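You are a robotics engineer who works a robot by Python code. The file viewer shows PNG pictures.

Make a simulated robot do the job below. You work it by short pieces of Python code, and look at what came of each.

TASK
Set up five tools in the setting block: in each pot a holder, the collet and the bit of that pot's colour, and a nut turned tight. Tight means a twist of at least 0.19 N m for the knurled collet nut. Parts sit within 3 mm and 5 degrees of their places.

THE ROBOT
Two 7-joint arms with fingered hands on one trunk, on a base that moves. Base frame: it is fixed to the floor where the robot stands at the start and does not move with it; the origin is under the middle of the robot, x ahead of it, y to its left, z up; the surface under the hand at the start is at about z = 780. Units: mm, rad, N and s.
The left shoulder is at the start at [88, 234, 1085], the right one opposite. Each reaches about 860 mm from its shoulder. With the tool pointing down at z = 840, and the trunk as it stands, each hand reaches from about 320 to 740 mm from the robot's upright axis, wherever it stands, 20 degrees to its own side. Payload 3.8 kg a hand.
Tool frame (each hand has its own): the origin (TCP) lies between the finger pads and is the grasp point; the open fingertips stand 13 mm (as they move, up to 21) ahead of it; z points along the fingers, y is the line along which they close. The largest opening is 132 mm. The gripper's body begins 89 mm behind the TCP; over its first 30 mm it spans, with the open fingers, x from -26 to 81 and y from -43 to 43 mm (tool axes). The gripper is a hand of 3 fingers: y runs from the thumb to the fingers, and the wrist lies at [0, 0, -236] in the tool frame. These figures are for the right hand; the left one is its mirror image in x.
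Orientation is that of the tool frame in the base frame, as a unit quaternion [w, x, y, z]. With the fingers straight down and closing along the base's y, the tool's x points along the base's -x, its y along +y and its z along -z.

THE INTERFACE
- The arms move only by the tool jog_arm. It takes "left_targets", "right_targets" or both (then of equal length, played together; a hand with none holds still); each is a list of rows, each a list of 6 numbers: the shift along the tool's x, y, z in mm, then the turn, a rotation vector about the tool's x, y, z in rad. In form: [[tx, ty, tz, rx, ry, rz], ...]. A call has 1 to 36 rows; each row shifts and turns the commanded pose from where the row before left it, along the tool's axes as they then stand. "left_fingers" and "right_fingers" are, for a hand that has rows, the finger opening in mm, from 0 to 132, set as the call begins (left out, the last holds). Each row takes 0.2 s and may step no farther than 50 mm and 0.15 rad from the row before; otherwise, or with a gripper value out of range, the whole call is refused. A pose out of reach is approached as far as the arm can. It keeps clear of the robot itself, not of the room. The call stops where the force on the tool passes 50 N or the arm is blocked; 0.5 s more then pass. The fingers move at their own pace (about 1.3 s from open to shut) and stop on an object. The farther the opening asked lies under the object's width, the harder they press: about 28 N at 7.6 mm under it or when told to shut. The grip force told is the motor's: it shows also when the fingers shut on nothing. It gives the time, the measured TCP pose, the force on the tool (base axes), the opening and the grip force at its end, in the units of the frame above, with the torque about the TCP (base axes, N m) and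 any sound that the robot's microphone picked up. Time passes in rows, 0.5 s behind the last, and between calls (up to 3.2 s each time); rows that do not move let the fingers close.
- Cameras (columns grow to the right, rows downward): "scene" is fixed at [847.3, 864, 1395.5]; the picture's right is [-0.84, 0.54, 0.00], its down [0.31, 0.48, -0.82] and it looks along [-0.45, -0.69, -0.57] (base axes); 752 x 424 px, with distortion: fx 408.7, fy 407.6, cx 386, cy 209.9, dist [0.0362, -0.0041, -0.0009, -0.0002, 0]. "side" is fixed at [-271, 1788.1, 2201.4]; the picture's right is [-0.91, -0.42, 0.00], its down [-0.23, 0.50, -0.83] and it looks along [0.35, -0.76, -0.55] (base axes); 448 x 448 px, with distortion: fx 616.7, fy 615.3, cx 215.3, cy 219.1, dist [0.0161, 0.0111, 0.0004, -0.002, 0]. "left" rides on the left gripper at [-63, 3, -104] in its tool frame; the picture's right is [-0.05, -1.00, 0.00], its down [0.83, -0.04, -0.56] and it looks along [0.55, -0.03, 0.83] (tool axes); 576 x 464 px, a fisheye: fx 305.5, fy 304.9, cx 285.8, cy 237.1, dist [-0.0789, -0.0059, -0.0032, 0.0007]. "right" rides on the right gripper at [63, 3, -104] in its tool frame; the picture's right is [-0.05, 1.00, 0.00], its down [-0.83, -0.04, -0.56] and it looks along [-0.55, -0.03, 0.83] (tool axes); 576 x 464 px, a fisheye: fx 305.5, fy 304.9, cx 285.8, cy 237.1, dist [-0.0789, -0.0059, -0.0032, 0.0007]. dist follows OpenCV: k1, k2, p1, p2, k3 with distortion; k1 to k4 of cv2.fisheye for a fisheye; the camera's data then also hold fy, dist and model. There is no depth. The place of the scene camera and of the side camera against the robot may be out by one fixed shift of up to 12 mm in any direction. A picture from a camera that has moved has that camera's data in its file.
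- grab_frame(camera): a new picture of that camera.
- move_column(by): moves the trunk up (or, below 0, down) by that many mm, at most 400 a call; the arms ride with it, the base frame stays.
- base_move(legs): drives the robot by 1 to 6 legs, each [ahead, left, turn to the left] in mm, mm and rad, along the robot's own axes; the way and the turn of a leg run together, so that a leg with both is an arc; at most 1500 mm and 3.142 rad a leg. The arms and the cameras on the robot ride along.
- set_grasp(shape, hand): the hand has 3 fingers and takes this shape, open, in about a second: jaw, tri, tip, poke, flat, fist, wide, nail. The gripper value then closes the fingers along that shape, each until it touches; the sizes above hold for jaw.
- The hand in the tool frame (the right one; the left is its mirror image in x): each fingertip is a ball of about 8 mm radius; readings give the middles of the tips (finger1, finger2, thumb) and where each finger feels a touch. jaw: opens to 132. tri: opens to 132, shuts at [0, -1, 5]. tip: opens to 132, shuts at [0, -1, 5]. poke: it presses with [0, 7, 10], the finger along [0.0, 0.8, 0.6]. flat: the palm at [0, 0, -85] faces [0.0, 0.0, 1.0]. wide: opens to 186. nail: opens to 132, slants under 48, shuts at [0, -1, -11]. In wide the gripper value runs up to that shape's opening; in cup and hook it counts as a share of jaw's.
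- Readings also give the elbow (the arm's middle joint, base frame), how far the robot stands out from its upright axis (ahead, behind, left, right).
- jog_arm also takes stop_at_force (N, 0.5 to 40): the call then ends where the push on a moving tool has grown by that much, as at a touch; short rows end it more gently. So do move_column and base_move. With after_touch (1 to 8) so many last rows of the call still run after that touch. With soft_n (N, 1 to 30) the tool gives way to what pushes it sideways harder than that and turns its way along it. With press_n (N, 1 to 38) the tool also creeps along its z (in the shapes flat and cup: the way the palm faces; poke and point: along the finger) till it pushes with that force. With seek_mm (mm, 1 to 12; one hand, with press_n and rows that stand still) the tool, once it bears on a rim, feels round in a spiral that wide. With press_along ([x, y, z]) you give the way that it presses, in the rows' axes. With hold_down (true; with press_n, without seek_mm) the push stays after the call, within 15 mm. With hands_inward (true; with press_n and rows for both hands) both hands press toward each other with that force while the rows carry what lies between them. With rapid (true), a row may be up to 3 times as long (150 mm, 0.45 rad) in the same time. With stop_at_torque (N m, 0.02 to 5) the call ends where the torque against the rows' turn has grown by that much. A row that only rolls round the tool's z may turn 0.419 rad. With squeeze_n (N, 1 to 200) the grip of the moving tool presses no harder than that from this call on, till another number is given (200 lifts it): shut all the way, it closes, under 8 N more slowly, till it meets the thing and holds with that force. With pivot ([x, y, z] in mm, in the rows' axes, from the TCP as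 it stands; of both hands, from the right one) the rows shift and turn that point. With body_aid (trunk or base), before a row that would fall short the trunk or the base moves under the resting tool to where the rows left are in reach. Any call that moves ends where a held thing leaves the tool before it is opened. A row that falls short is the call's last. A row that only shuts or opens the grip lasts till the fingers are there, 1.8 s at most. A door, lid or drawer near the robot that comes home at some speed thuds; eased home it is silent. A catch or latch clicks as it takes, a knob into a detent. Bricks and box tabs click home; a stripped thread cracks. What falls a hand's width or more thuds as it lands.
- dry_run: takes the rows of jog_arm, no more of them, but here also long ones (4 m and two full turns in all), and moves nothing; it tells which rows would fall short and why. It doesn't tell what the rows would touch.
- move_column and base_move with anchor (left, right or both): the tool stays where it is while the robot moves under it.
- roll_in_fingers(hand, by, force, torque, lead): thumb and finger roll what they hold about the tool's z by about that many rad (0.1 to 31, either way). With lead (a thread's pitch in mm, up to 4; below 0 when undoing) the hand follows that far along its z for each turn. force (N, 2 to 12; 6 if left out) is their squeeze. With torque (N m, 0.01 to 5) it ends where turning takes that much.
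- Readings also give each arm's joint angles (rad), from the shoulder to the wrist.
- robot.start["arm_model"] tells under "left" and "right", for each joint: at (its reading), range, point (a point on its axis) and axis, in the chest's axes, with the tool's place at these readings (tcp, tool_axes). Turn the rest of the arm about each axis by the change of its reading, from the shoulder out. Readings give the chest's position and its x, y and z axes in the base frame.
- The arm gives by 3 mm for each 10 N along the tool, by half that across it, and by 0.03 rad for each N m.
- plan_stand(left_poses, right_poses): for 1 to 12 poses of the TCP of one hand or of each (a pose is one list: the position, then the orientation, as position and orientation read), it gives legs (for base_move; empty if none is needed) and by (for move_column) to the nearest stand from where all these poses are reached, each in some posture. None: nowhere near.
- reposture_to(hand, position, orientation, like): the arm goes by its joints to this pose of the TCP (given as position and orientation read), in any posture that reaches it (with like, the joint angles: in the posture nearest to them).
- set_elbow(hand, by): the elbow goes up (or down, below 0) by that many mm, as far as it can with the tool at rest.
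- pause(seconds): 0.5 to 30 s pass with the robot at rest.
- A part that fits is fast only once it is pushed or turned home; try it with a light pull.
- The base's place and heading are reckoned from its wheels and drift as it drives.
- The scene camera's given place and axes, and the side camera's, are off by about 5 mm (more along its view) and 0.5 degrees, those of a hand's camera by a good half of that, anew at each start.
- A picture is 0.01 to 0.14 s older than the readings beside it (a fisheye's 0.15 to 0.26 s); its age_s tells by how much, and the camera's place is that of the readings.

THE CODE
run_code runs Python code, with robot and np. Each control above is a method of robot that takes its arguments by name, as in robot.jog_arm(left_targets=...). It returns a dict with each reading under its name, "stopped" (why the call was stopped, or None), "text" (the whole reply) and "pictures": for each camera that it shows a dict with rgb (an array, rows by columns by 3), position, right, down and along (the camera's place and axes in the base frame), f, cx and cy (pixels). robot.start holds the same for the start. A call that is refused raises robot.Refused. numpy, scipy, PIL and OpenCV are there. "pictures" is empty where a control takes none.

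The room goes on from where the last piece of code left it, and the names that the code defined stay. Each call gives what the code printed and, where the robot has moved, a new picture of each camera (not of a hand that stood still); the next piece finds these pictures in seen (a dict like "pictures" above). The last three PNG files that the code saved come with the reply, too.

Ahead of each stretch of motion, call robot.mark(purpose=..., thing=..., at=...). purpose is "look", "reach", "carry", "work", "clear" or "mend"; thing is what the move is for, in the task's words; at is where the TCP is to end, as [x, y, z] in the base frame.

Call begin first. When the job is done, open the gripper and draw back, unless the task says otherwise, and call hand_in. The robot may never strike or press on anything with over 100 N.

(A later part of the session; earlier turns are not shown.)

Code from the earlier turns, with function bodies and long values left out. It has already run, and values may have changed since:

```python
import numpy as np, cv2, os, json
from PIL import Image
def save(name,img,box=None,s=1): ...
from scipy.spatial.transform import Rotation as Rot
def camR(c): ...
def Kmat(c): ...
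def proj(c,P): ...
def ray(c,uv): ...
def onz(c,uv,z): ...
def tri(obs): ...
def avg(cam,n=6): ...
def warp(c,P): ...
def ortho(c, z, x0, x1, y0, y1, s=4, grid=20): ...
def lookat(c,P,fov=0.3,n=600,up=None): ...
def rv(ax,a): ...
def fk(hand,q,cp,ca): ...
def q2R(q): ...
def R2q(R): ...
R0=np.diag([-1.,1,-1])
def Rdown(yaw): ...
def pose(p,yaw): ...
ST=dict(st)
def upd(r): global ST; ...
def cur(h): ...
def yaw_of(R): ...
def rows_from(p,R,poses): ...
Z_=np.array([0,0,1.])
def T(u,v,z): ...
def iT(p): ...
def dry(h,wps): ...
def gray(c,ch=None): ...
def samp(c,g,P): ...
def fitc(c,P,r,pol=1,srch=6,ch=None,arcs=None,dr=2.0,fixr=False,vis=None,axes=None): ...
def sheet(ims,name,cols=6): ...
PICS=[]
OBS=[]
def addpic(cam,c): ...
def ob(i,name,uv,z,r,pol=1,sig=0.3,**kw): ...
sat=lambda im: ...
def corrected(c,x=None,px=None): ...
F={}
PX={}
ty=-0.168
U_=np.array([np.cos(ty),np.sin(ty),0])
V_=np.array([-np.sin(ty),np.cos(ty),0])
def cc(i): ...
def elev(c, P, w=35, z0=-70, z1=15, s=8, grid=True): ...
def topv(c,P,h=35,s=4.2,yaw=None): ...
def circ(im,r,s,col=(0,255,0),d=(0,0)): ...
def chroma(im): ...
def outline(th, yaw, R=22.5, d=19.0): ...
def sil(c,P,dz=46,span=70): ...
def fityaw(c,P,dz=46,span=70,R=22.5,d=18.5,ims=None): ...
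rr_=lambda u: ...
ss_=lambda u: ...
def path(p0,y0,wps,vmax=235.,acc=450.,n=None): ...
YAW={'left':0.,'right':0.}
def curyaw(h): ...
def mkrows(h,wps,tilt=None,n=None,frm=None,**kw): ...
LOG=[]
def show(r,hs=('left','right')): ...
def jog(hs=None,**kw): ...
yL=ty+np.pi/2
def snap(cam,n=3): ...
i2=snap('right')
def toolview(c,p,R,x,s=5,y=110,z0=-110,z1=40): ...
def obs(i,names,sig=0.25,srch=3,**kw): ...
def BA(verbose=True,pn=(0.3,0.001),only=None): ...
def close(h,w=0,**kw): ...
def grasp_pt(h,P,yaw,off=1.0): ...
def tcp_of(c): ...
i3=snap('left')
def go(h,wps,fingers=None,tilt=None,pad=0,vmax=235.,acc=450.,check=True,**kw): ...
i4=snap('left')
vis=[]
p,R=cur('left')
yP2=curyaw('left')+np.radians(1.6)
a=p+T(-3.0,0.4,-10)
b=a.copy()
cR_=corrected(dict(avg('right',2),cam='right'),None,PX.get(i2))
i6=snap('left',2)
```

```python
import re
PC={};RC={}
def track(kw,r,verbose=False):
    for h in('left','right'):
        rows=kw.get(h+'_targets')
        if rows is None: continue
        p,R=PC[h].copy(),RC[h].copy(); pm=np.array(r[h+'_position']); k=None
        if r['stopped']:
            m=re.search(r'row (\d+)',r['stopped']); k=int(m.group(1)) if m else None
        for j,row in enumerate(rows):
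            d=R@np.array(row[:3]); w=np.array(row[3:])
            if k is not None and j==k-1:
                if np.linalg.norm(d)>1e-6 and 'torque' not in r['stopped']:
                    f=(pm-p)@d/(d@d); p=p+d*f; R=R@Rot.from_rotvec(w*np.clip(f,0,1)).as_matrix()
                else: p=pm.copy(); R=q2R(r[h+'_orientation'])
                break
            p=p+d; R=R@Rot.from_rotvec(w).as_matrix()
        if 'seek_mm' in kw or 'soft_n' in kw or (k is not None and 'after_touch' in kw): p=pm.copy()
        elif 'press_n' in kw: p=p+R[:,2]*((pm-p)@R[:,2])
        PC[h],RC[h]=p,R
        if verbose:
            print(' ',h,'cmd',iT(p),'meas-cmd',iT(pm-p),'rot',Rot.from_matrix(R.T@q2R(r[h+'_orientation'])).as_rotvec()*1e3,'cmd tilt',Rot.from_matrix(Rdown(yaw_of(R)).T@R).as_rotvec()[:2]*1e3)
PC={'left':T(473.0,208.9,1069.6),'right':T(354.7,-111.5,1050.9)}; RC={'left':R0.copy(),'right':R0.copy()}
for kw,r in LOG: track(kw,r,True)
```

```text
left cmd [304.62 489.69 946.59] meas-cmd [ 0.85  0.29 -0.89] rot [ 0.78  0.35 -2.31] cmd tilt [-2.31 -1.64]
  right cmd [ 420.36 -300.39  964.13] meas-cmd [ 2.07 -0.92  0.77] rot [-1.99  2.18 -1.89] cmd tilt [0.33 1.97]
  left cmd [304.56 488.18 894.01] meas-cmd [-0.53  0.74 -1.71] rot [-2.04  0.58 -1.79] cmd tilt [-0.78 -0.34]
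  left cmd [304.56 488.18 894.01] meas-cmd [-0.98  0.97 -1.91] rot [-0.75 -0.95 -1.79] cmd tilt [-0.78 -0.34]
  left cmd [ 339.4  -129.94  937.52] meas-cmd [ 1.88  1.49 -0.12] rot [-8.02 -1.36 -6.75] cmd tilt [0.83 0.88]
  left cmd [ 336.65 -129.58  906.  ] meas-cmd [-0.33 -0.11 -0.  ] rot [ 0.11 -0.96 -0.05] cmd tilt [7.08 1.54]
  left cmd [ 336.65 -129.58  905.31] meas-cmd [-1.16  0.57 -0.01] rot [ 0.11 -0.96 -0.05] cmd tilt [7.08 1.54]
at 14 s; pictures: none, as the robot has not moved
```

```python
def jog(hs=None,**kw):
    r=robot.jog_arm(**kw); upd(r); LOG.append((kw,{k:v for k,v in r.items() if k!='pictures'}))
    show(r,hs or [h for h in('left','right') if h+'_targets' in kw]); track(kw,r,True); return r
def cyaw(h):
    y=yaw_of(RC[h]); return YAW[h]+(y-YAW[h]+np.pi)%(2*np.pi)-np.pi
def ctilt(h): return Rot.from_matrix(Rdown(cyaw(h)).T@RC[h]).as_rotvec()
def mkrows(h,wps,tilt=None,n=None,frm=None,**kw):
    p,R=(PC[h],RC[h]) if frm is None else frm
    y=yaw_of(R); y=YAW[h]+(y-YAW[h]+np.pi)%(2*np.pi)-np.pi
    pl=path(p,y,wps,n=n,**kw)
    e0=Rot.from_matrix(Rdown(y).T@R).as_rotvec(); e1=np.zeros(3) if tilt is None else (e0 if isinstance(tilt,str) else np.array(tilt,float))
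    N=len(pl); poses=[]
    for k,(pp,yy) in enumerate(pl):
        w=min(1,(k+1)/max(1,N*0.6)); poses.append((pp,Rdown(yy)@Rot.from_rotvec(e0*(1-w)+e1*w).as_matrix()))
    return rows_from(p,R,poses),pl[-1][1]
def go(h,wps,fingers=None,tilt=None,pad=0,pre=0,vmax=235.,acc=450.,check=True,**kw):
    rows,y=mkrows(h,wps,tilt,vmax=vmax,acc=acc); rows=[[0.]*6]*pre+rows+[[0.]*6]*pad
    assert len(rows)<=36,len(rows)
    if check:
        t=robot.dry_run(**{h+'_targets':rows})['text']
        assert t.startswith('every row'),t
    if fingers is not None: kw[h+'_fingers']=fingers
    r=jog(**{h+'_targets':rows},**kw); YAW[h]=y; return r
def L3(p): return [float(round(a,1)) for a in p]
def atz(p,z): p=np.array(p,float).copy(); p[2]=z; return p
def fetch_holder(n,dy):
    y=yL+np.radians(dy*0.5)
    g=F[n]-[0,0,6.5]-Rdown(y)@np.array([0.5,-0.5,0])
    robot.mark(purpose='reach',thing='next holder',at=L3(g))
    p=PC['left']; y0=cyaw('left'); wps=[(atz(p,952),y0,120,26)]
    u=iT(g)[0]
    if u>400: wps.append((T(385,470,952),y,None,70))
    wps+=[(atz(g,952),y,None,26),(g,y,90)]
    go('left',wps,fingers=44,pre=2)
    close('left',0,squeeze_n=25)
fetch_holder('h2',-13)
```

```text
t=20.9 stop=None
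 left p=[448.7 420.2 891.8] uv=[372.12 489.31] yaw-ty=83.7 tilt=[-0.78 -5.6 ] F=[0.5, 0.6, 0.3] M=[0.0, 0.01, 0.04] w=44.6 gf=0.0
   tips=[[-11.8, 30.2, 4.7], [12.3, 28.5, 4.6], [0.0, -31.2, 5.0]] q=[1.876, 1.819, -1.435, 1.901, -1.346, 1.438, 0.218]
  | left joints allow a turn about the tool's z of: [3.142, -2.793]
  left cmd [373.06 489.48 894.16] meas-cmd [-0.94 -0.17 -2.36] rot [-0.79 -5.6  -3.25] cmd tilt [0. 0.]
t=23.0 stop=None
 left p=[448.9 419.9 891.9] uv=[372.37 489.05] yaw-ty=83.7 tilt=[-1.99 -4.01] F=[0.2, 1.5, -0.4] M=[0.02, 0.01, 0.0] w=24.6 gf=18.1
   tips=[[-11.9, 12.8, 3.9], [11.8, 18.4, 5.4], [0.0, -23.0, 3.2]] q=[1.876, 1.819, -1.435, 1.901, -1.346, 1.44, 0.222]
  | left_mean force: [-0.24, 0.49, -0.03]
  | left_touch: [[-6.9, 9.1, 3.4], [9.6, 12.9, 4.6], [0.8, -17.1, 2.8]]
  | right_mean force: [0.1, 0.03, -0.08]
  | left joints allow a turn about the tool's z of: [3.142, -2.793]
  left cmd [373.06 489.48 894.16] meas-cmd [-0.69 -0.43 -2.26] rot [-2.   -4.   -3.25] cmd tilt [0. 0.]
at 23 s; pictures: scene, left, side
```

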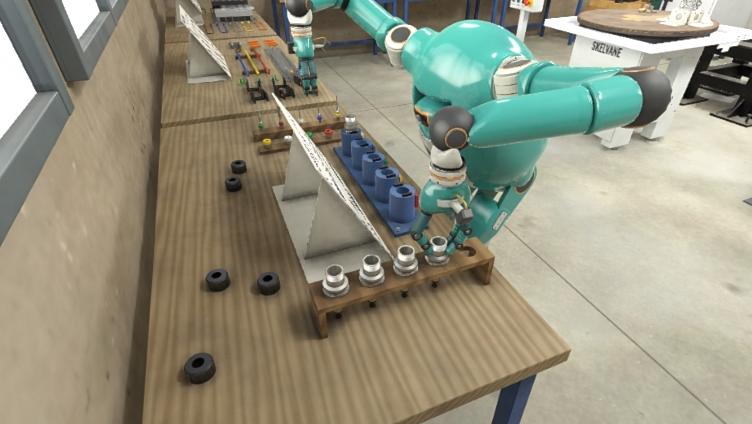

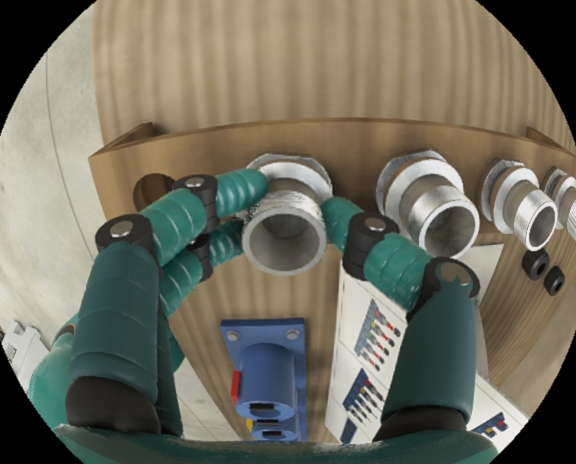

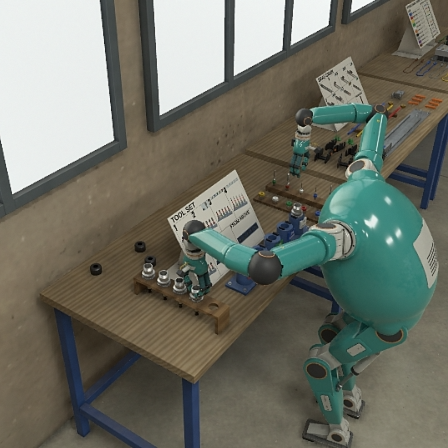

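```python
def holder_in_hand(i,dz=8.5):
    c=cc(i); p,R=tcp_of(PICS[i]); px=PX.get(i,np.zeros(6)); p=p+px[:3]
    top=fitc(c,p+R@[3,0.5,-dz],12.8,1,srch=4,vis=vis); t=R.T@(top[0]-p)
    # flat: straight outer edge of the lower flange on the camera's side
    y=yaw_of(R)-np.pi/2-ty; P=top[0]-[0,0,42]; g=gray(c); best=None
    print('top',iT(top[0]),round(top[1],2),'in tool',t)
    return top[0],t
def flat_angle(c,top,y0):
    P=top-[0,0,42]; g=gray(c); res=[]
    for a in np.radians(np.arange(y0-8,y0+8,0.25)):
        e=np.cos(a)*U_+np.sin(a)*V_; n=np.cross(Z_,e); ds=np.arange(17,24,0.1); ss=np.linspace(-8.5,8.5,35)
        pr=samp(c,g,P+ds[:,None,None]*n+ss[None,:,None]*e).mean(1); gr=np.abs(np.gradient(pr))
        res.append(((gr**2).sum(),np.degrees(a),ds[gr.argmax()]))
    return max(res)[1:]
vis=[]; i7=snap('left',2); obs(i7,['h3','h4']); obs(i7,['n3'],sig=0.6); obs(i7,['pR'],sig=0.7); BA(False,pn=(0.6,0.0015)); print(PX[i7])
top,t=holder_in_hand(i7,F['h2'][2]-tcp_of(PICS[i7])[0][2]-PX[i7][2])
print('h1 check',flat_angle(cc(i3),F['h1'],5),flat_angle(cc(i4),T(340.66,-132.38,944.94),0))
print('h2',flat_angle(cc(i7),top,-12),'h3',flat_angle(cc(i7),F['h3'],14))
sheet([circ(topv(cc(i7),P-[0,0,42],h=30,s=8),22.5,8) for P in (top,F['h3'],F['h4'])],'b.png',3)
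```

```text
left h3 [ 1.05 -2.14  0.  ] 12.84 0.15
left h4 [ 1.61 -2.53  0.  ] 12.78 0.31
left n3 [ 0.65 -2.74  0.  ] 8.96 0.3
left pR [-0.59 -1.48  0.  ] 16.2 0.17
[-0.16  0.94 -0.51  0.    0.    0.  ]
top [373.69 488.37 900.89] 12.81 in tool [  3.39  -0.6  -10.32]
h1 check (np.float64(6.75), np.float64(17.0)) (np.float64(-2.5), np.float64(20.40000000000005))
h2 (np.float64(-9.25), np.float64(20.100000000000044)) h3 (np.float64(12.25), np.float64(19.90000000000004))
at 23 s; pictures: b.png
```

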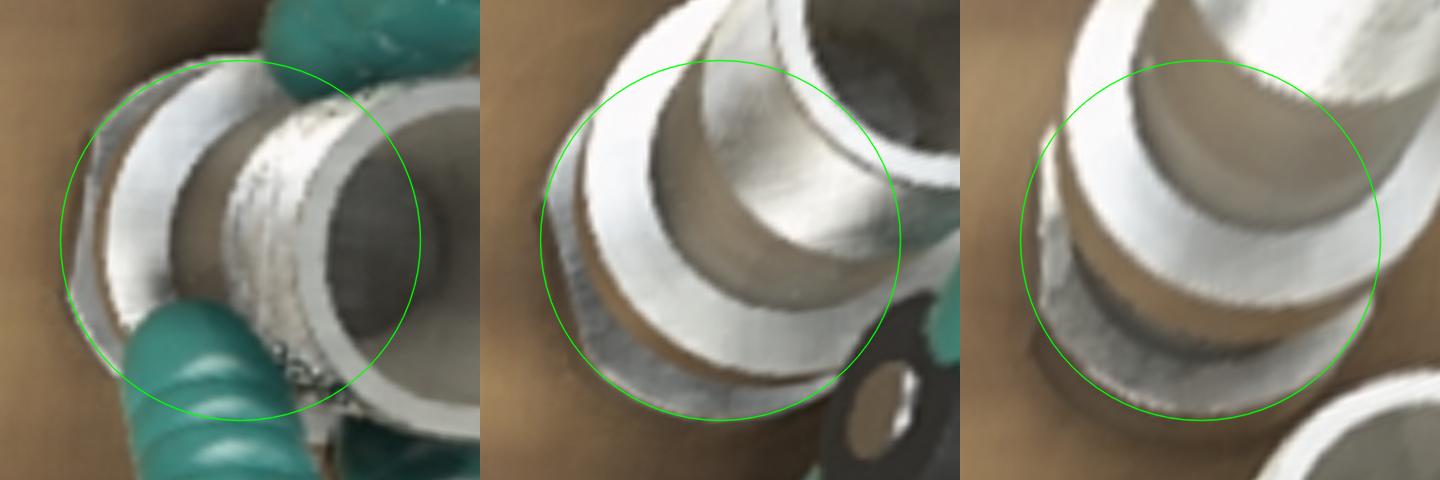

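```python
def carry_holder(pot,dyaw,t):
    p=PC['left']; y0=cyaw('left'); y=y0+np.radians(dyaw)
    tgt=atz(F[pot]-Rdown(y)@np.array([t[0],t[1],0]),930)
    robot.mark(purpose='carry',thing='holder to the %s pot'%dict(pW='white',pB='blue',pG='green',pY='yellow',pR='red')[pot],at=L3(atz(tgt,904)))
    wps=[(p+[0,0,15],y0,50,5),(atz(p,1015),y0,170,38)]
    if iT(p)[0]>400: wps.append((T(370,478,1015),y0+(y-y0)*.5,None,75))
    wps+=[(atz(tgt,1015),y,None,25),(tgt,y,100)]
    go('left',wps,pad=2)
def check_holder(pot,dz):
    global vis
    vis=[]; i=snap('left',2); c=cc(i)
    others=[n for n in ['pW','pB','pG','pY','pR']]; k=others.index(pot)
    # the pot's own outer rim and the next pot's mouth tie the picture to the block
    rim=fitc(c,F[pot],30,0,srch=4,arcs=[(35,68),(93,125)],vis=vis,fixr=True); print('rim',iT(rim[0]-F[pot]),rim[3])
    if k<4:
        nx=fitc(c,F[others[k+1]],16.1,1,srch=4,arcs=[(190,330)],vis=vis,fixr=True); print('next',iT(nx[0]-F[others[k+1]]))
    top,t=holder_in_hand(i,dz)
    fl=fitc(c,top-[0,0,28],22.3,-1,srch=3,arcs=[(10,100)],vis=vis,fixr=True); print('flange-pot',iT(fl[0]-F[pot]),'top-pot',iT(top-F[pot]))
    print('flat',flat_angle(c,top,0)); sheet(vis,'a.png',4)
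    cR_=corrected(dict(avg('right',2),cam='right'),None,PX.get(i2))
    Image.fromarray(np.hstack([circ(topv(c,top-[0,0,42],h=35,s=8),22.5,8),circ(topv(c,F[pot],h=35,s=8),16,8)])).save('b.png')
    return i
carry_holder('pB',11,(4.0,-0.4)); check_holder('pB',10)
```

```text
t=27.9 stop=None
 left p=[325.9 -88.9 926.1] uv=[336.18 -33.15] yaw-ty=94.4 tilt=[-0.26 -5.65] F=[-0.1, 0.4, -4.8] M=[0.02, 0.03, 0.01] w=22.8 gf=24.9
   tips=[[-12.0, 12.0, 4.5], [11.8, 18.4, 5.4], [0.2, -22.7, 2.4]] q=[2.435, 0.518, -1.464, 1.902, -1.201, 1.363, 1.765]
  | left_mean force: [-0.36, -0.58, -5.0]
  | left_touch: [[-8.0, 8.4, 5.3], [10.9, 12.3, 5.4], [1.3, -17.2, 3.5]]
  | right_mean force: [-0.06, 0.41, -0.06]
  | left joints allow a turn about the tool's z of: [4.887, -1.571]
  left cmd [337.17 -33.07 930.  ] meas-cmd [-0.99 -0.09 -3.9 ] rot [-0.25 -5.65  2.48] cmd tilt [0. 0.]
rim [-1.49 -0.77  0.  ] 0.188431283751545
next [-1.24 -0.75  0.  ]
top [336.92 -37.02 937.27] 12.71 in tool [  4.12  -0.04 -10.01]
flange-pot [-0.24 -0.56 42.43] top-pot [-0.96  0.   70.43]
flat (np.float64(1.25), np.float64(20.300000000000047))
at 28 s; pictures: scene, left, side, a.png, b.png
```

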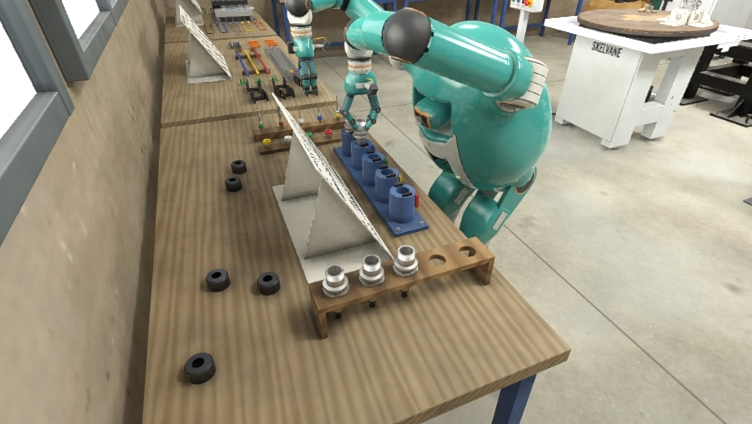

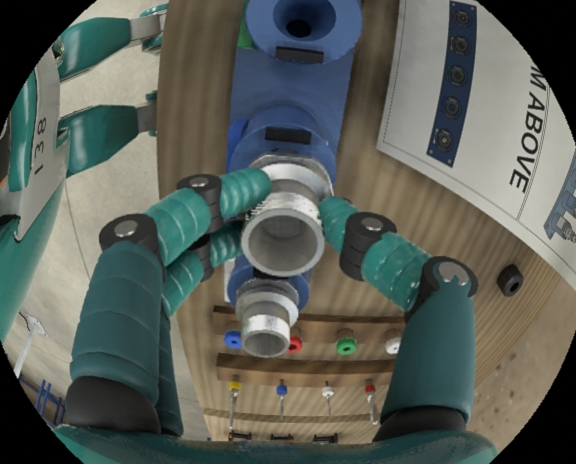

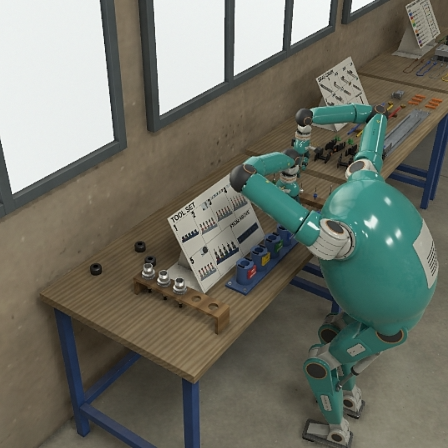

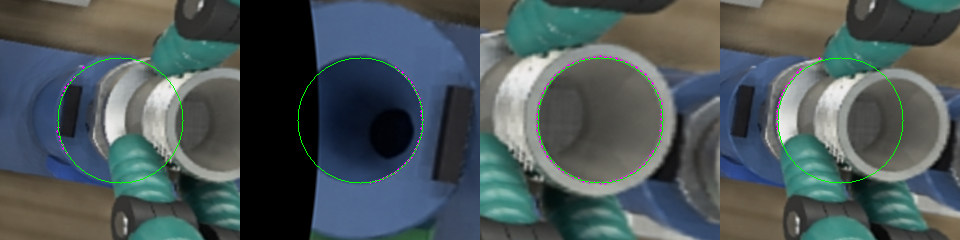

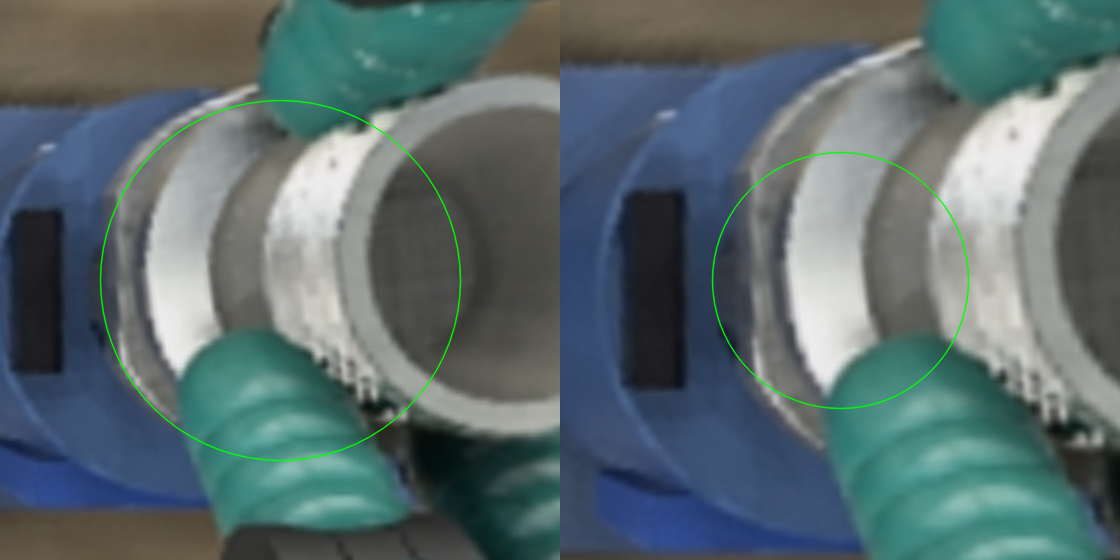

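```python
def seat_holder(du,dv,dyaw):
    p=PC['left']; y=cyaw('left')+np.radians(dyaw); a=p+T(du,dv,-8)
    r=go('left',[(a,y,40,3),(atz(a,894),y,25)],stop_at_force=13)
    print('seat z',r['left_position'][2])
seat_holder(-1.0,-0.1,-0.9)
cR_=corrected(dict(avg('right',2),cam='right'),None,PX.get(i2)); i=snap('left',1)
Image.fromarray(np.hstack([elev(cR_,F['pB'],w=45,z0=-50,z1=80,s=7),elev(cc(i),F['pB'],w=45,z0=-80,z1=50,s=7)])).save('c.png')
```

```text
t=30.0 stop=stopped in row 7 (left hand): the force on the tool changed by as much as was asked; the commanded pose now lies on the row's line, as far along as the tool got
 left p=[326.1 -89.7 903.6] uv=[336.51 -33.91] yaw-ty=93.8 tilt=[-1.48 -1.34] F=[-0.4, 2.3, -0.7] M=[-0.02, 0.05, 0.04] w=23.3 gf=24.5
   tips=[[-11.9, 10.2, 3.9], [11.8, 18.4, 5.4], [0.2, -22.7, 2.4]] q=[2.4, 0.497, -1.494, 1.916, -1.25, 1.33, 1.777]
  | left_touch: [[-7.6, 6.7, 5.0], [10.2, 13.4, 4.7], [0.8, -16.7, 3.0]]
  | left joints allow a turn about the tool's z of: [4.712, -1.571]
  | stopped in row 7 (left hand): the force on the tool changed by as much as was asked; the commanded pose now lies on the row's line, as far along as the tool got
  left cmd [336.17 -33.17 903.6 ] meas-cmd [ 0.34 -0.74  0.  ] rot [-1.49 -1.34 -3.27] cmd tilt [-0.  0.]
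seat z 903.6
at 30 s; pictures: scene, left, side, c.png
```

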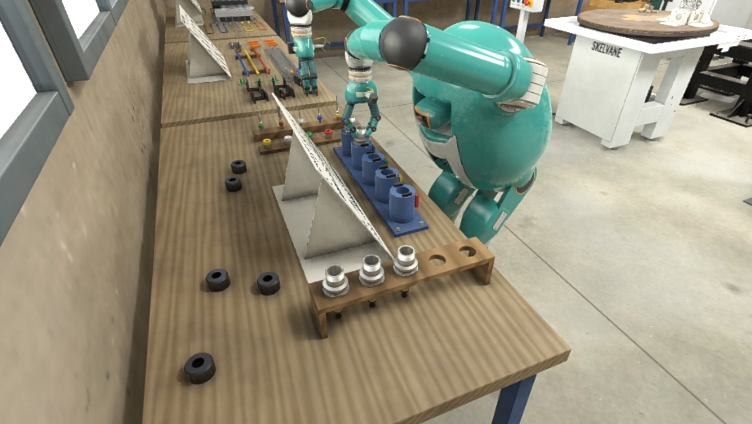

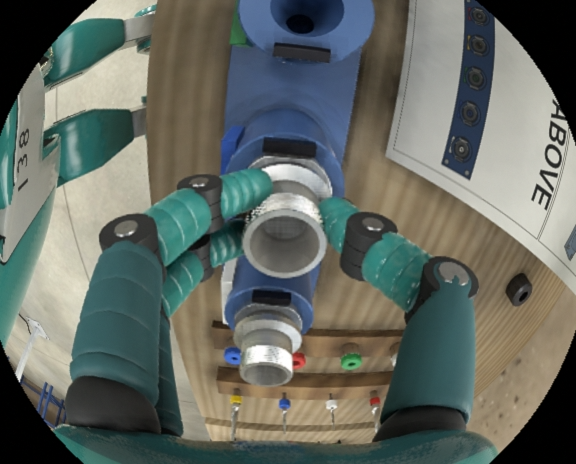

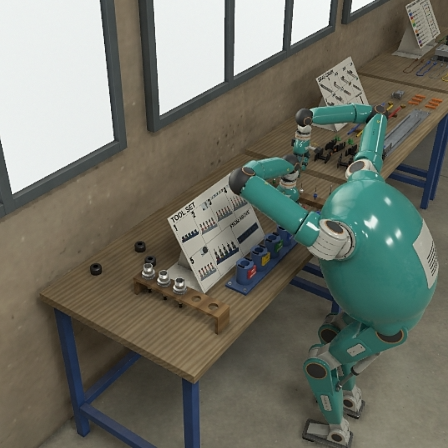

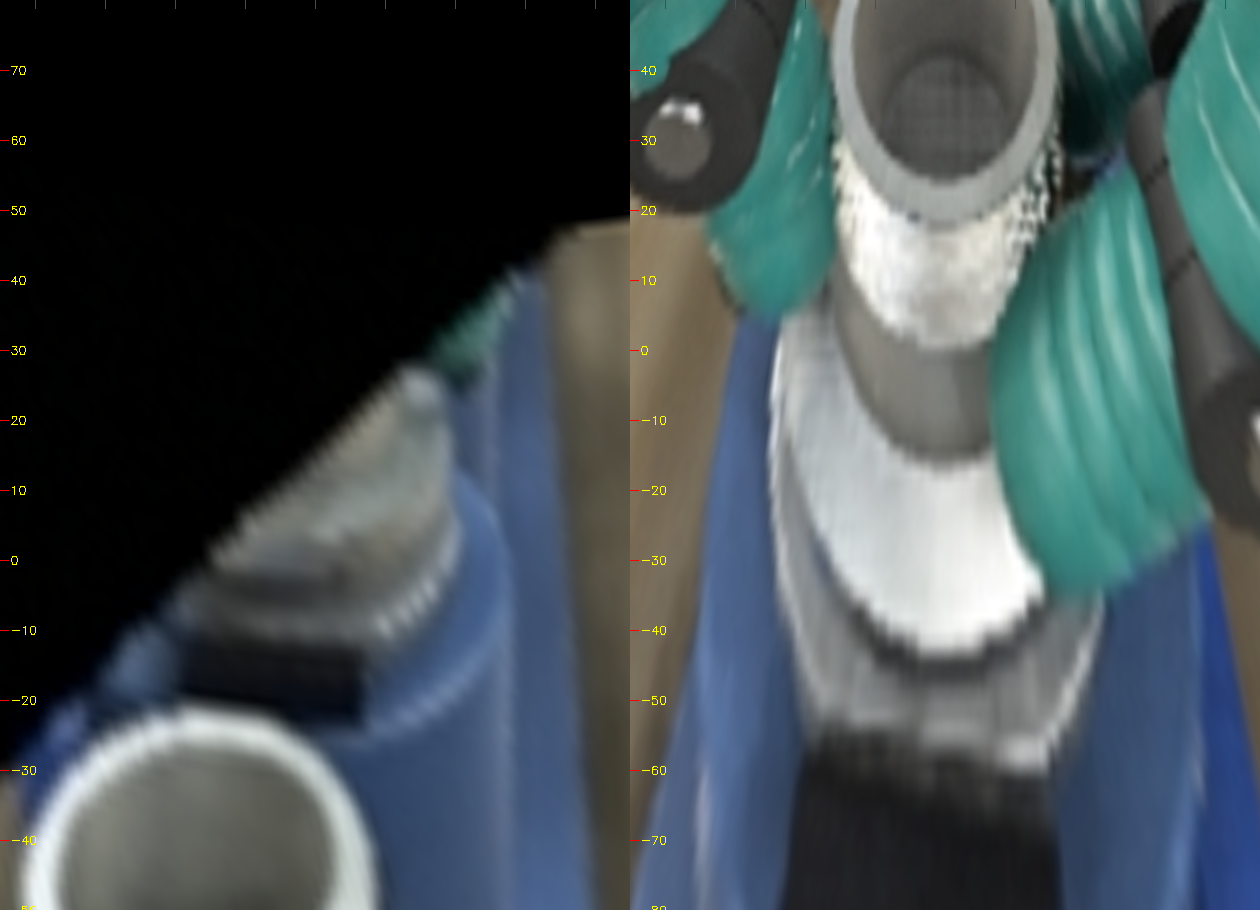

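```python
def after_grasp(n,others,y0):
    global vis
    vis=[]; i=snap('left',2)
    if others: obs(i,others)
    obs(i,['pR'],sig=0.7); BA(False,pn=(0.6,0.0015)); print(PX[i])
    dz=F[n][2]-tcp_of(PICS[i])[0][2]-PX[i][2]
    top,t=holder_in_hand(i,dz); fa=flat_angle(cc(i),top,y0); print(n,'flat',fa)
    sheet([circ(topv(cc(i),P-[0,0,42],h=30,s=8),22.5,8) for P in [top]+[F[o] for o in others]],'b.png',3)
    return i,t,fa
fetch_holder('h3',12); i8,t,fa=after_grasp('h3',['h4','h5'],12)
print(flat_angle(cc(i8),F['h4'],0))
```

```text
t=36.5 stop=None
 left p=[517.9 408.6 894. ] uv=[442.29 489.45] yaw-ty=95.9 tilt=[ 1.37 -1.46] F=[-0.2, 1.1, -0.3] M=[-0.01, -0.01, 0.01] w=43.8 gf=0.2
   tips=[[-12.1, 30.3, 5.5], [12.4, 30.1, 5.2], [-0.2, -31.4, 4.4]] q=[1.986, 1.613, -1.522, 1.644, -1.339, 1.47, 0.387]
  | left joints allow a turn about the tool's z of: [3.316, -2.618]
  left cmd [441.14 489.29 894.42] meas-cmd [ 1.15  0.15 -0.42] rot [ 1.37 -1.46  1.76] cmd tilt [-0. -0.]
t=37.8 stop=None
 left p=[517.8 408.4 893.8] uv=[442.22 489.23] yaw-ty=95.7 tilt=[-2.92 -2.73] F=[0.3, -0.2, -0.5] M=[0.01, 0.02, -0.05] w=23.3 gf=17.1
   tips=[[-11.7, 17.9, 5.1], [11.7, 19.0, 4.6], [-0.6, -21.3, 4.1]] q=[1.986, 1.613, -1.522, 1.644, -1.339, 1.468, 0.387]
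  | left_mean force: [-0.33, 0.11, 0.21]
  | left_touch: [[-7.4, 13.3, 5.3], [9.2, 14.1, 5.5], [-0.7, -14.8, 3.1]]
  | right_mean force: [-0.1, -0.02, 0.09]
  | left joints allow a turn about the tool's z of: [3.316, -2.618]
  left cmd [441.14 489.29 894.42] meas-cmd [ 1.08 -0.06 -0.62] rot [-2.92 -2.74  4.59] cmd tilt [-0. -0.]
left h4 [ 0.71 -1.39  0.  ] 12.81 0.17
left h5 [ 0.34 -1.42  0.  ] 12.56 0.3
left pR [-2.47 -4.04  0.  ] 17.89 0.83
[-0.07  0.57 -0.37  0.   -0.    0.  ]
top [442.67 488.79 900.94] 12.66 in tool [ 0.02  1.37 -8.  ]
h3 flat (np.float64(13.75), np.float64(19.70000000000004))
(np.float64(-1.0), np.float64(20.000000000000043))
at 38 s; pictures: scene, left, side, b.png
```

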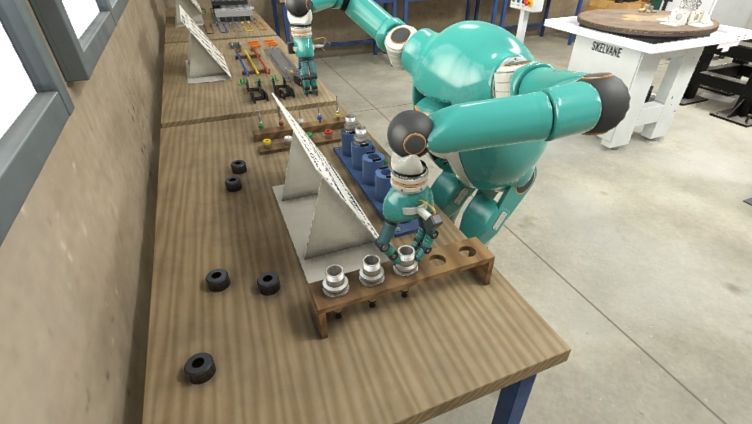

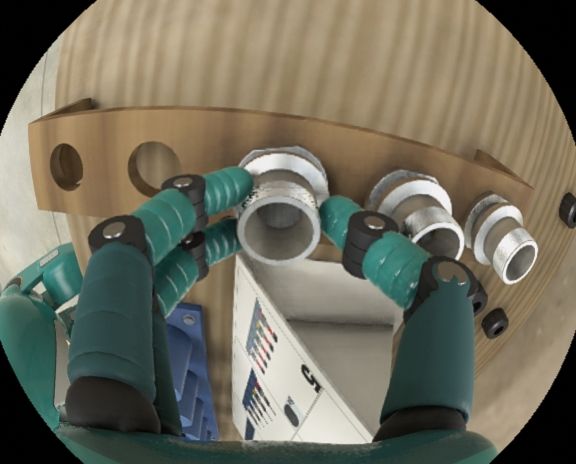

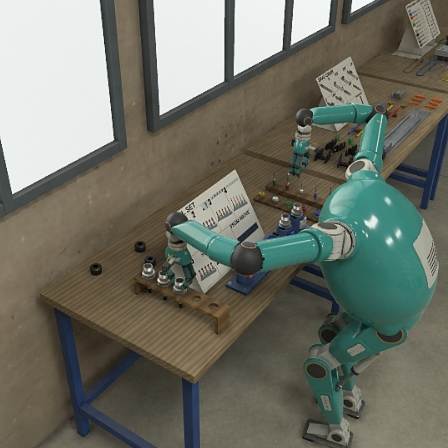

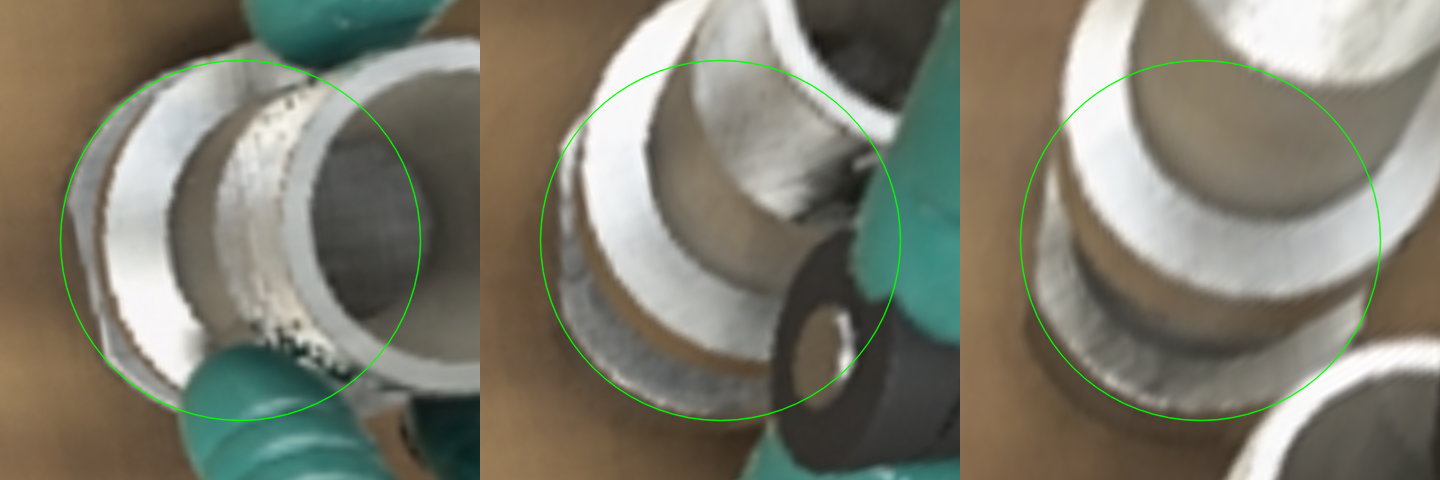

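```python
OBS[:]=[o for o in OBS if not(o[0]==i8 and o[1]=='pR')]; BA(False,pn=(0.6,0.0015))
carry_holder('pG',-13.4,(0.2,1.2)); check_holder('pG',8)
```

```text
t=42.5 stop=None
 left p=[344.5  -1.3 927.9] uv=[339.87  56.32] yaw-ty=82.7 tilt=[-2.38  3.22] F=[0.1, 0.5, -5.0] M=[-0.01, -0.02, 0.04] w=22.0 gf=25.3
   tips=[[-11.7, 17.9, 5.1], [11.6, 19.1, 5.9], [0.0, -20.2, 4.3]] q=[2.384, 0.801, -1.482, 2.117, -1.215, 1.361, 1.485]
  | left_mean force: [0.68, -0.1, -5.68]
  | left_touch: [[-8.9, 13.4, 4.1], [9.1, 14.0, 4.8], [0.1, -14.2, 3.8]]
  | right_mean force: [0.06, -0.08, -0.02]
  | left joints allow a turn about the tool's z of: [4.538, -1.745]
  left cmd [339.09  58.13 930.  ] meas-cmd [ 0.78 -1.81 -2.1 ] rot [-2.38  3.22 -1.75] cmd tilt [-0. -0.]
rim [-0.15 -0.01  0.  ] 0.2245398286157917
next [ 0.09 -0.01  0.  ]
top [338.31  57.67 936.3 ] 12.58 in tool [ 0.21  2.29 -8.  ]
flange-pot [ 0.53 -0.91 41.36] top-pot [ 0.44 -0.42 69.36]
flat (np.float64(2.75), np.float64(17.0))
at 43 s; pictures: scene, left, side, a.png, b.png
```

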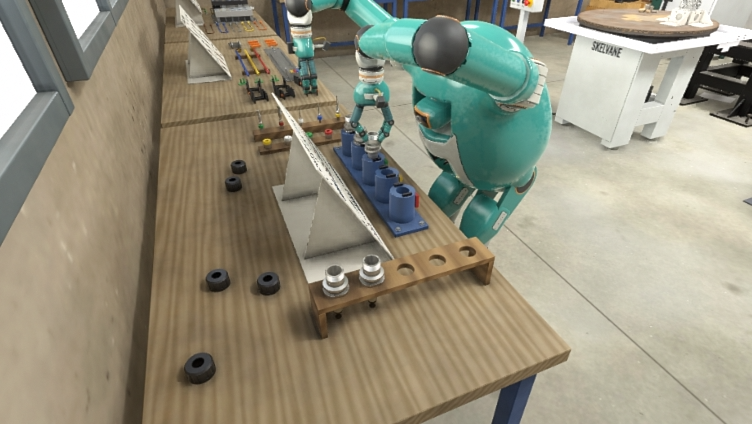

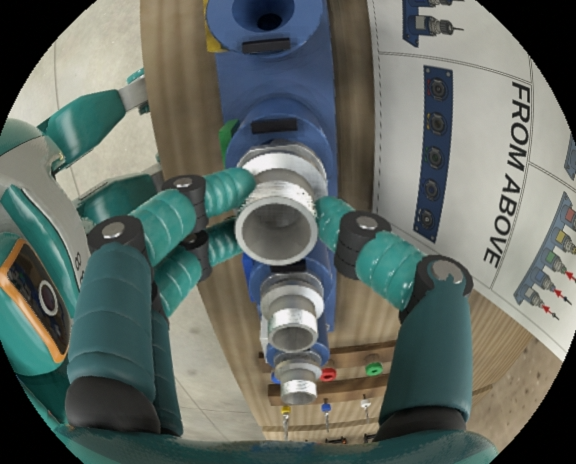

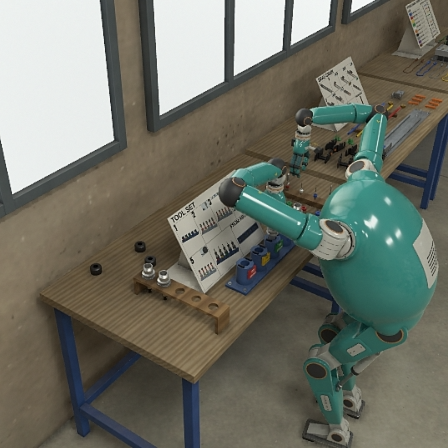

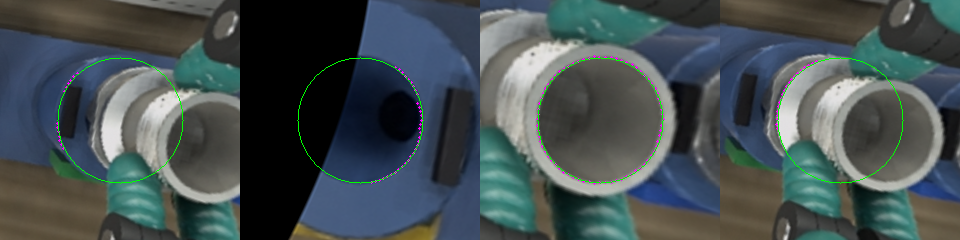

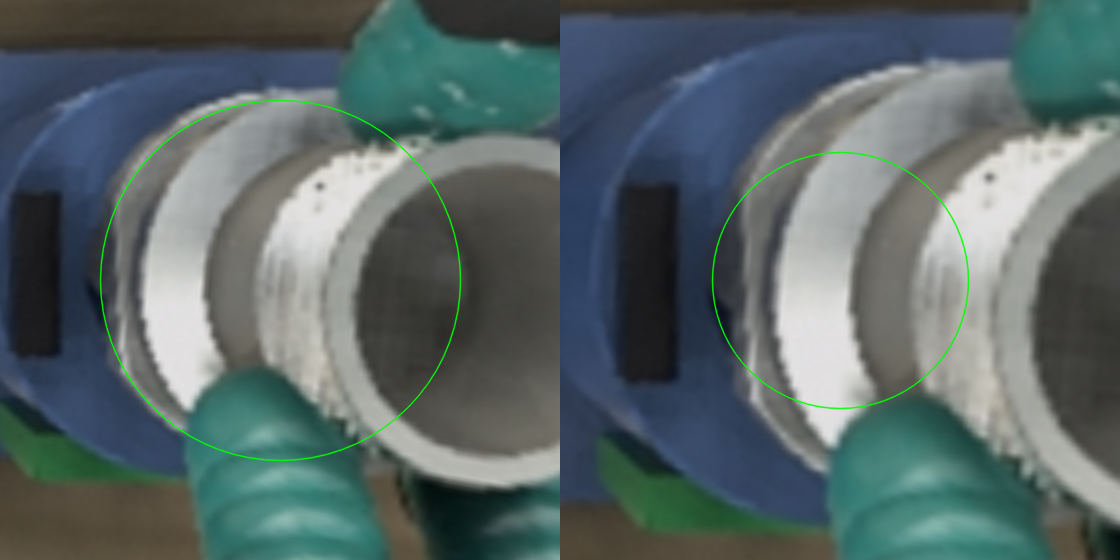

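```python
seat_holder(0,0,-2.0)
zt=ST['left_position'][2]+8.0; print('top z',zt)
if zt<915.5:
    fetch_holder('h4',-1); i9,t,fa=after_grasp('h4',['h5'],0); OBS[:]=[o for o in OBS if not(o[0]==i9 and o[1]=='pR')]
    print(flat_angle(cc(i9),F['h5'],-5))
```

```text
t=44.7 stop=stopped in row 8 (left hand): the force on the tool changed by as much as was asked; the commanded pose now lies on the row's line, as far along as the tool got
 left p=[344.    0.1 905.8] uv=[339.14  57.62] yaw-ty=80.7 tilt=[-3.95  2.09] F=[-0.8, -0.4, -1.2] M=[0.01, 0.04, -0.04] w=22.6 gf=24.5
   tips=[[-11.7, 17.9, 5.1], [11.2, 19.2, 4.9], [0.0, -20.2, 4.3]] q=[2.34, 0.789, -1.503, 2.135, -1.272, 1.337, 1.468]
  | left_touch: [[-9.3, 12.5, 5.0], [9.1, 14.3, 5.5], [-0.3, -14.0, 3.8]]
  | left joints allow a turn about the tool's z of: [4.538, -1.92]
  | stopped in row 8 (left hand): the force on the tool changed by as much as was asked; the commanded pose now lies on the row's line, as far along as the tool got
  left cmd [339.09  58.13 905.8 ] meas-cmd [ 0.05 -0.52  0.  ] rot [-3.95  2.1  -1.07] cmd tilt [-0.  0.]
seat z 905.8
top z 913.8
t=49.9 stop=None
 left p=[582.2 396.5 894.5] uv=[507.7  488.27] yaw-ty=89.3 tilt=[-1.79 -4.1 ] F=[0.6, 0.4, -1.0] M=[-0.01, 0.04, -0.03] w=44.0 gf=0.0
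   tips=[[-12.4, 29.8, 4.7], [11.9, 31.1, 5.9], [-0.2, -31.0, 3.5]] q=[2.028, 1.405, -1.56, 1.339, -1.323, 1.492, 0.182]
  | left joints allow a turn about the tool's z of: [3.142, -2.793]
  left cmd [509.68 489.31 894.44] meas-cmd [-1.98 -1.04  0.06] rot [-1.78 -4.1   3.06] cmd tilt [-0. -0.]
t=51.4 stop=None
 left p=[582.  396.7 894.9] uv=[507.47 488.43] yaw-ty=89.3 tilt=[-1.79 -4.1 ] F=[0.0, 0.5, 0.0] M=[0.01, 0.0, 0.0] w=26.4 gf=11.5
   tips=[[-12.6, 15.9, 4.9], [12.2, 19.9, 4.9], [0.2, -24.9, 3.5]] q=[2.03, 1.405, -1.559, 1.339, -1.323, 1.492, 0.182]
  | left_mean force: [0.09, 0.25, 0.07]
  | left_touch: [[-6.6, 12.4, 4.0], [8.5, 13.3, 4.8], [2.2, -16.5, 3.9]]
  | right_mean force: [-0.01, -0.28, 0.03]
  | left joints allow a turn about the tool's z of: [3.142, -2.793]
  left cmd [509.68 489.31 894.44] meas-cmd [-2.21 -0.88  0.46] rot [-1.78 -4.1   3.06] cmd tilt [-0. -0.]
left h5 [ 1.46 -0.88  0.  ] 12.99 0.16
left pR [2.08 4.05 0.  ] 16.61 1.27
[-0.37  0.33 -0.4  -0.    0.    0.  ]
top [509.69 488.68 900.88] 12.96 in tool [ 1.74 -0.04 -6.3 ]
h4 flat (np.float64(-1.25), np.float64(17.300000000000004))
(np.float64(-6.5), np.float64(20.50000000000005))
at 51 s; pictures: scene, left, side, b.png
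```

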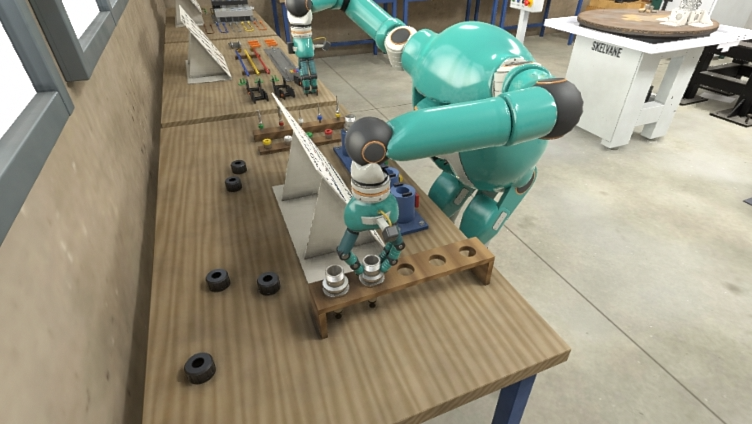

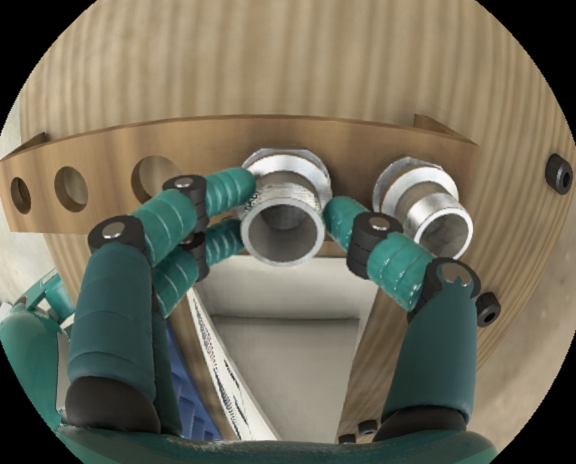

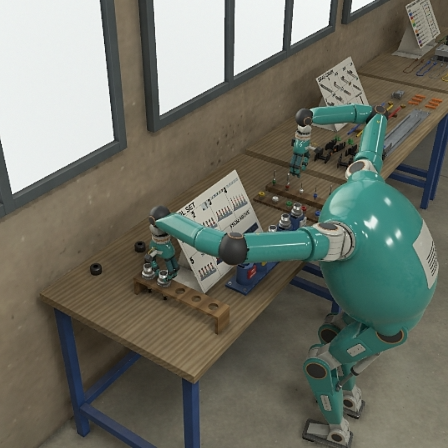

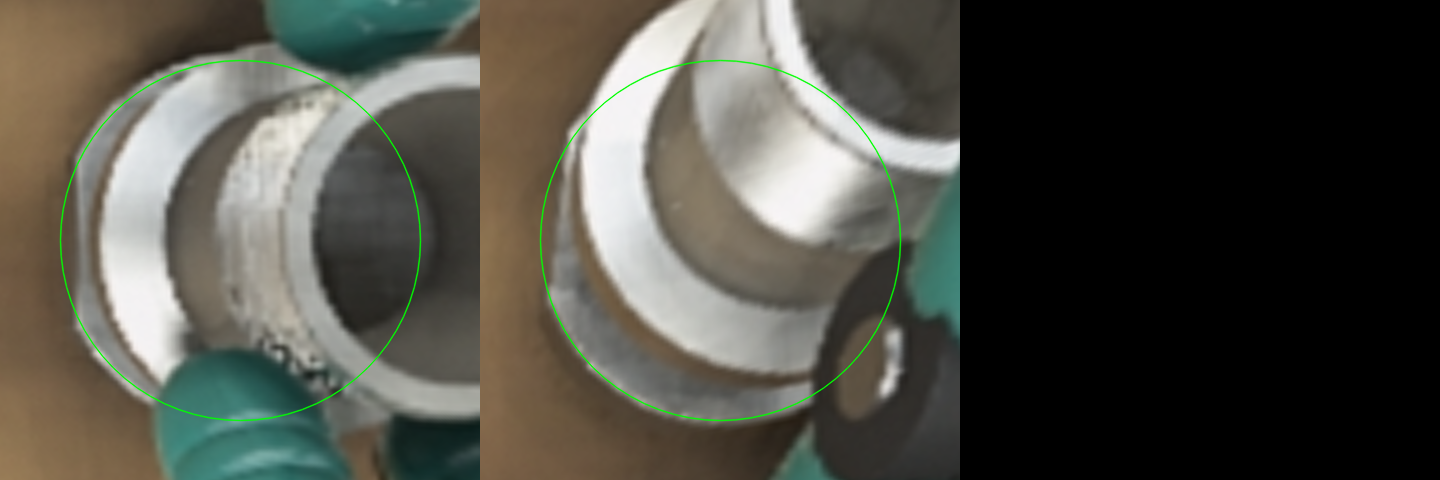

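```python
vis=[]; obs(i9,['n5','n4'],sig=0.5); BA(False,pn=(0.6,0.0015))
carry_holder('pY',1.0,(2.8,0.3)); check_holder('pY',6.3)
```

```text
left n5 [-0.08  0.68  0.  ] 9.3 0.29
left n4 [-0.14 -0.66  0.  ] 9.02 0.28
t=56.1 stop=None
 left p=[358.5  99.4 928.4] uv=[336.83 157.95] yaw-ty=90.5 tilt=[-1.52 -1.3 ] F=[-0.2, -0.7, -5.0] M=[0.03, 0.03, -0.02] w=24.1 gf=24.4
   tips=[[-12.3, 13.8, 3.6], [12.0, 18.6, 4.9], [0.1, -21.1, 3.6]] q=[2.335, 1.133, -1.508, 2.279, -1.225, 1.388, 1.442]
  | left_mean force: [-0.3, -0.53, -5.11]
  | left_touch: [[-7.9, 10.1, 3.7], [10.2, 13.2, 4.9], [0.6, -16.5, 3.4]]
  | right_mean force: [-0.35, -0.03, 0.14]
  | left joints allow a turn about the tool's z of: [4.538, -1.571]
  left cmd [338.01 156.02 930.  ] meas-cmd [-1.18  1.92 -1.6 ] rot [-1.52 -1.3   0.78] cmd tilt [-0. -0.]
rim [-1.73  0.66  0.  ] 0.17846186341703493
next [-1.38  0.6   0.  ]
top [337.5  154.72 934.02] 12.93 in tool [ 3.42  0.16 -6.3 ]
flange-pot [-0.08  1.36 39.02] top-pot [-0.24  1.5  67.02]
flat (np.float64(0.7500000000000001), np.float64(17.1))
at 56 s; pictures: scene, left, side, a.png, b.png
```

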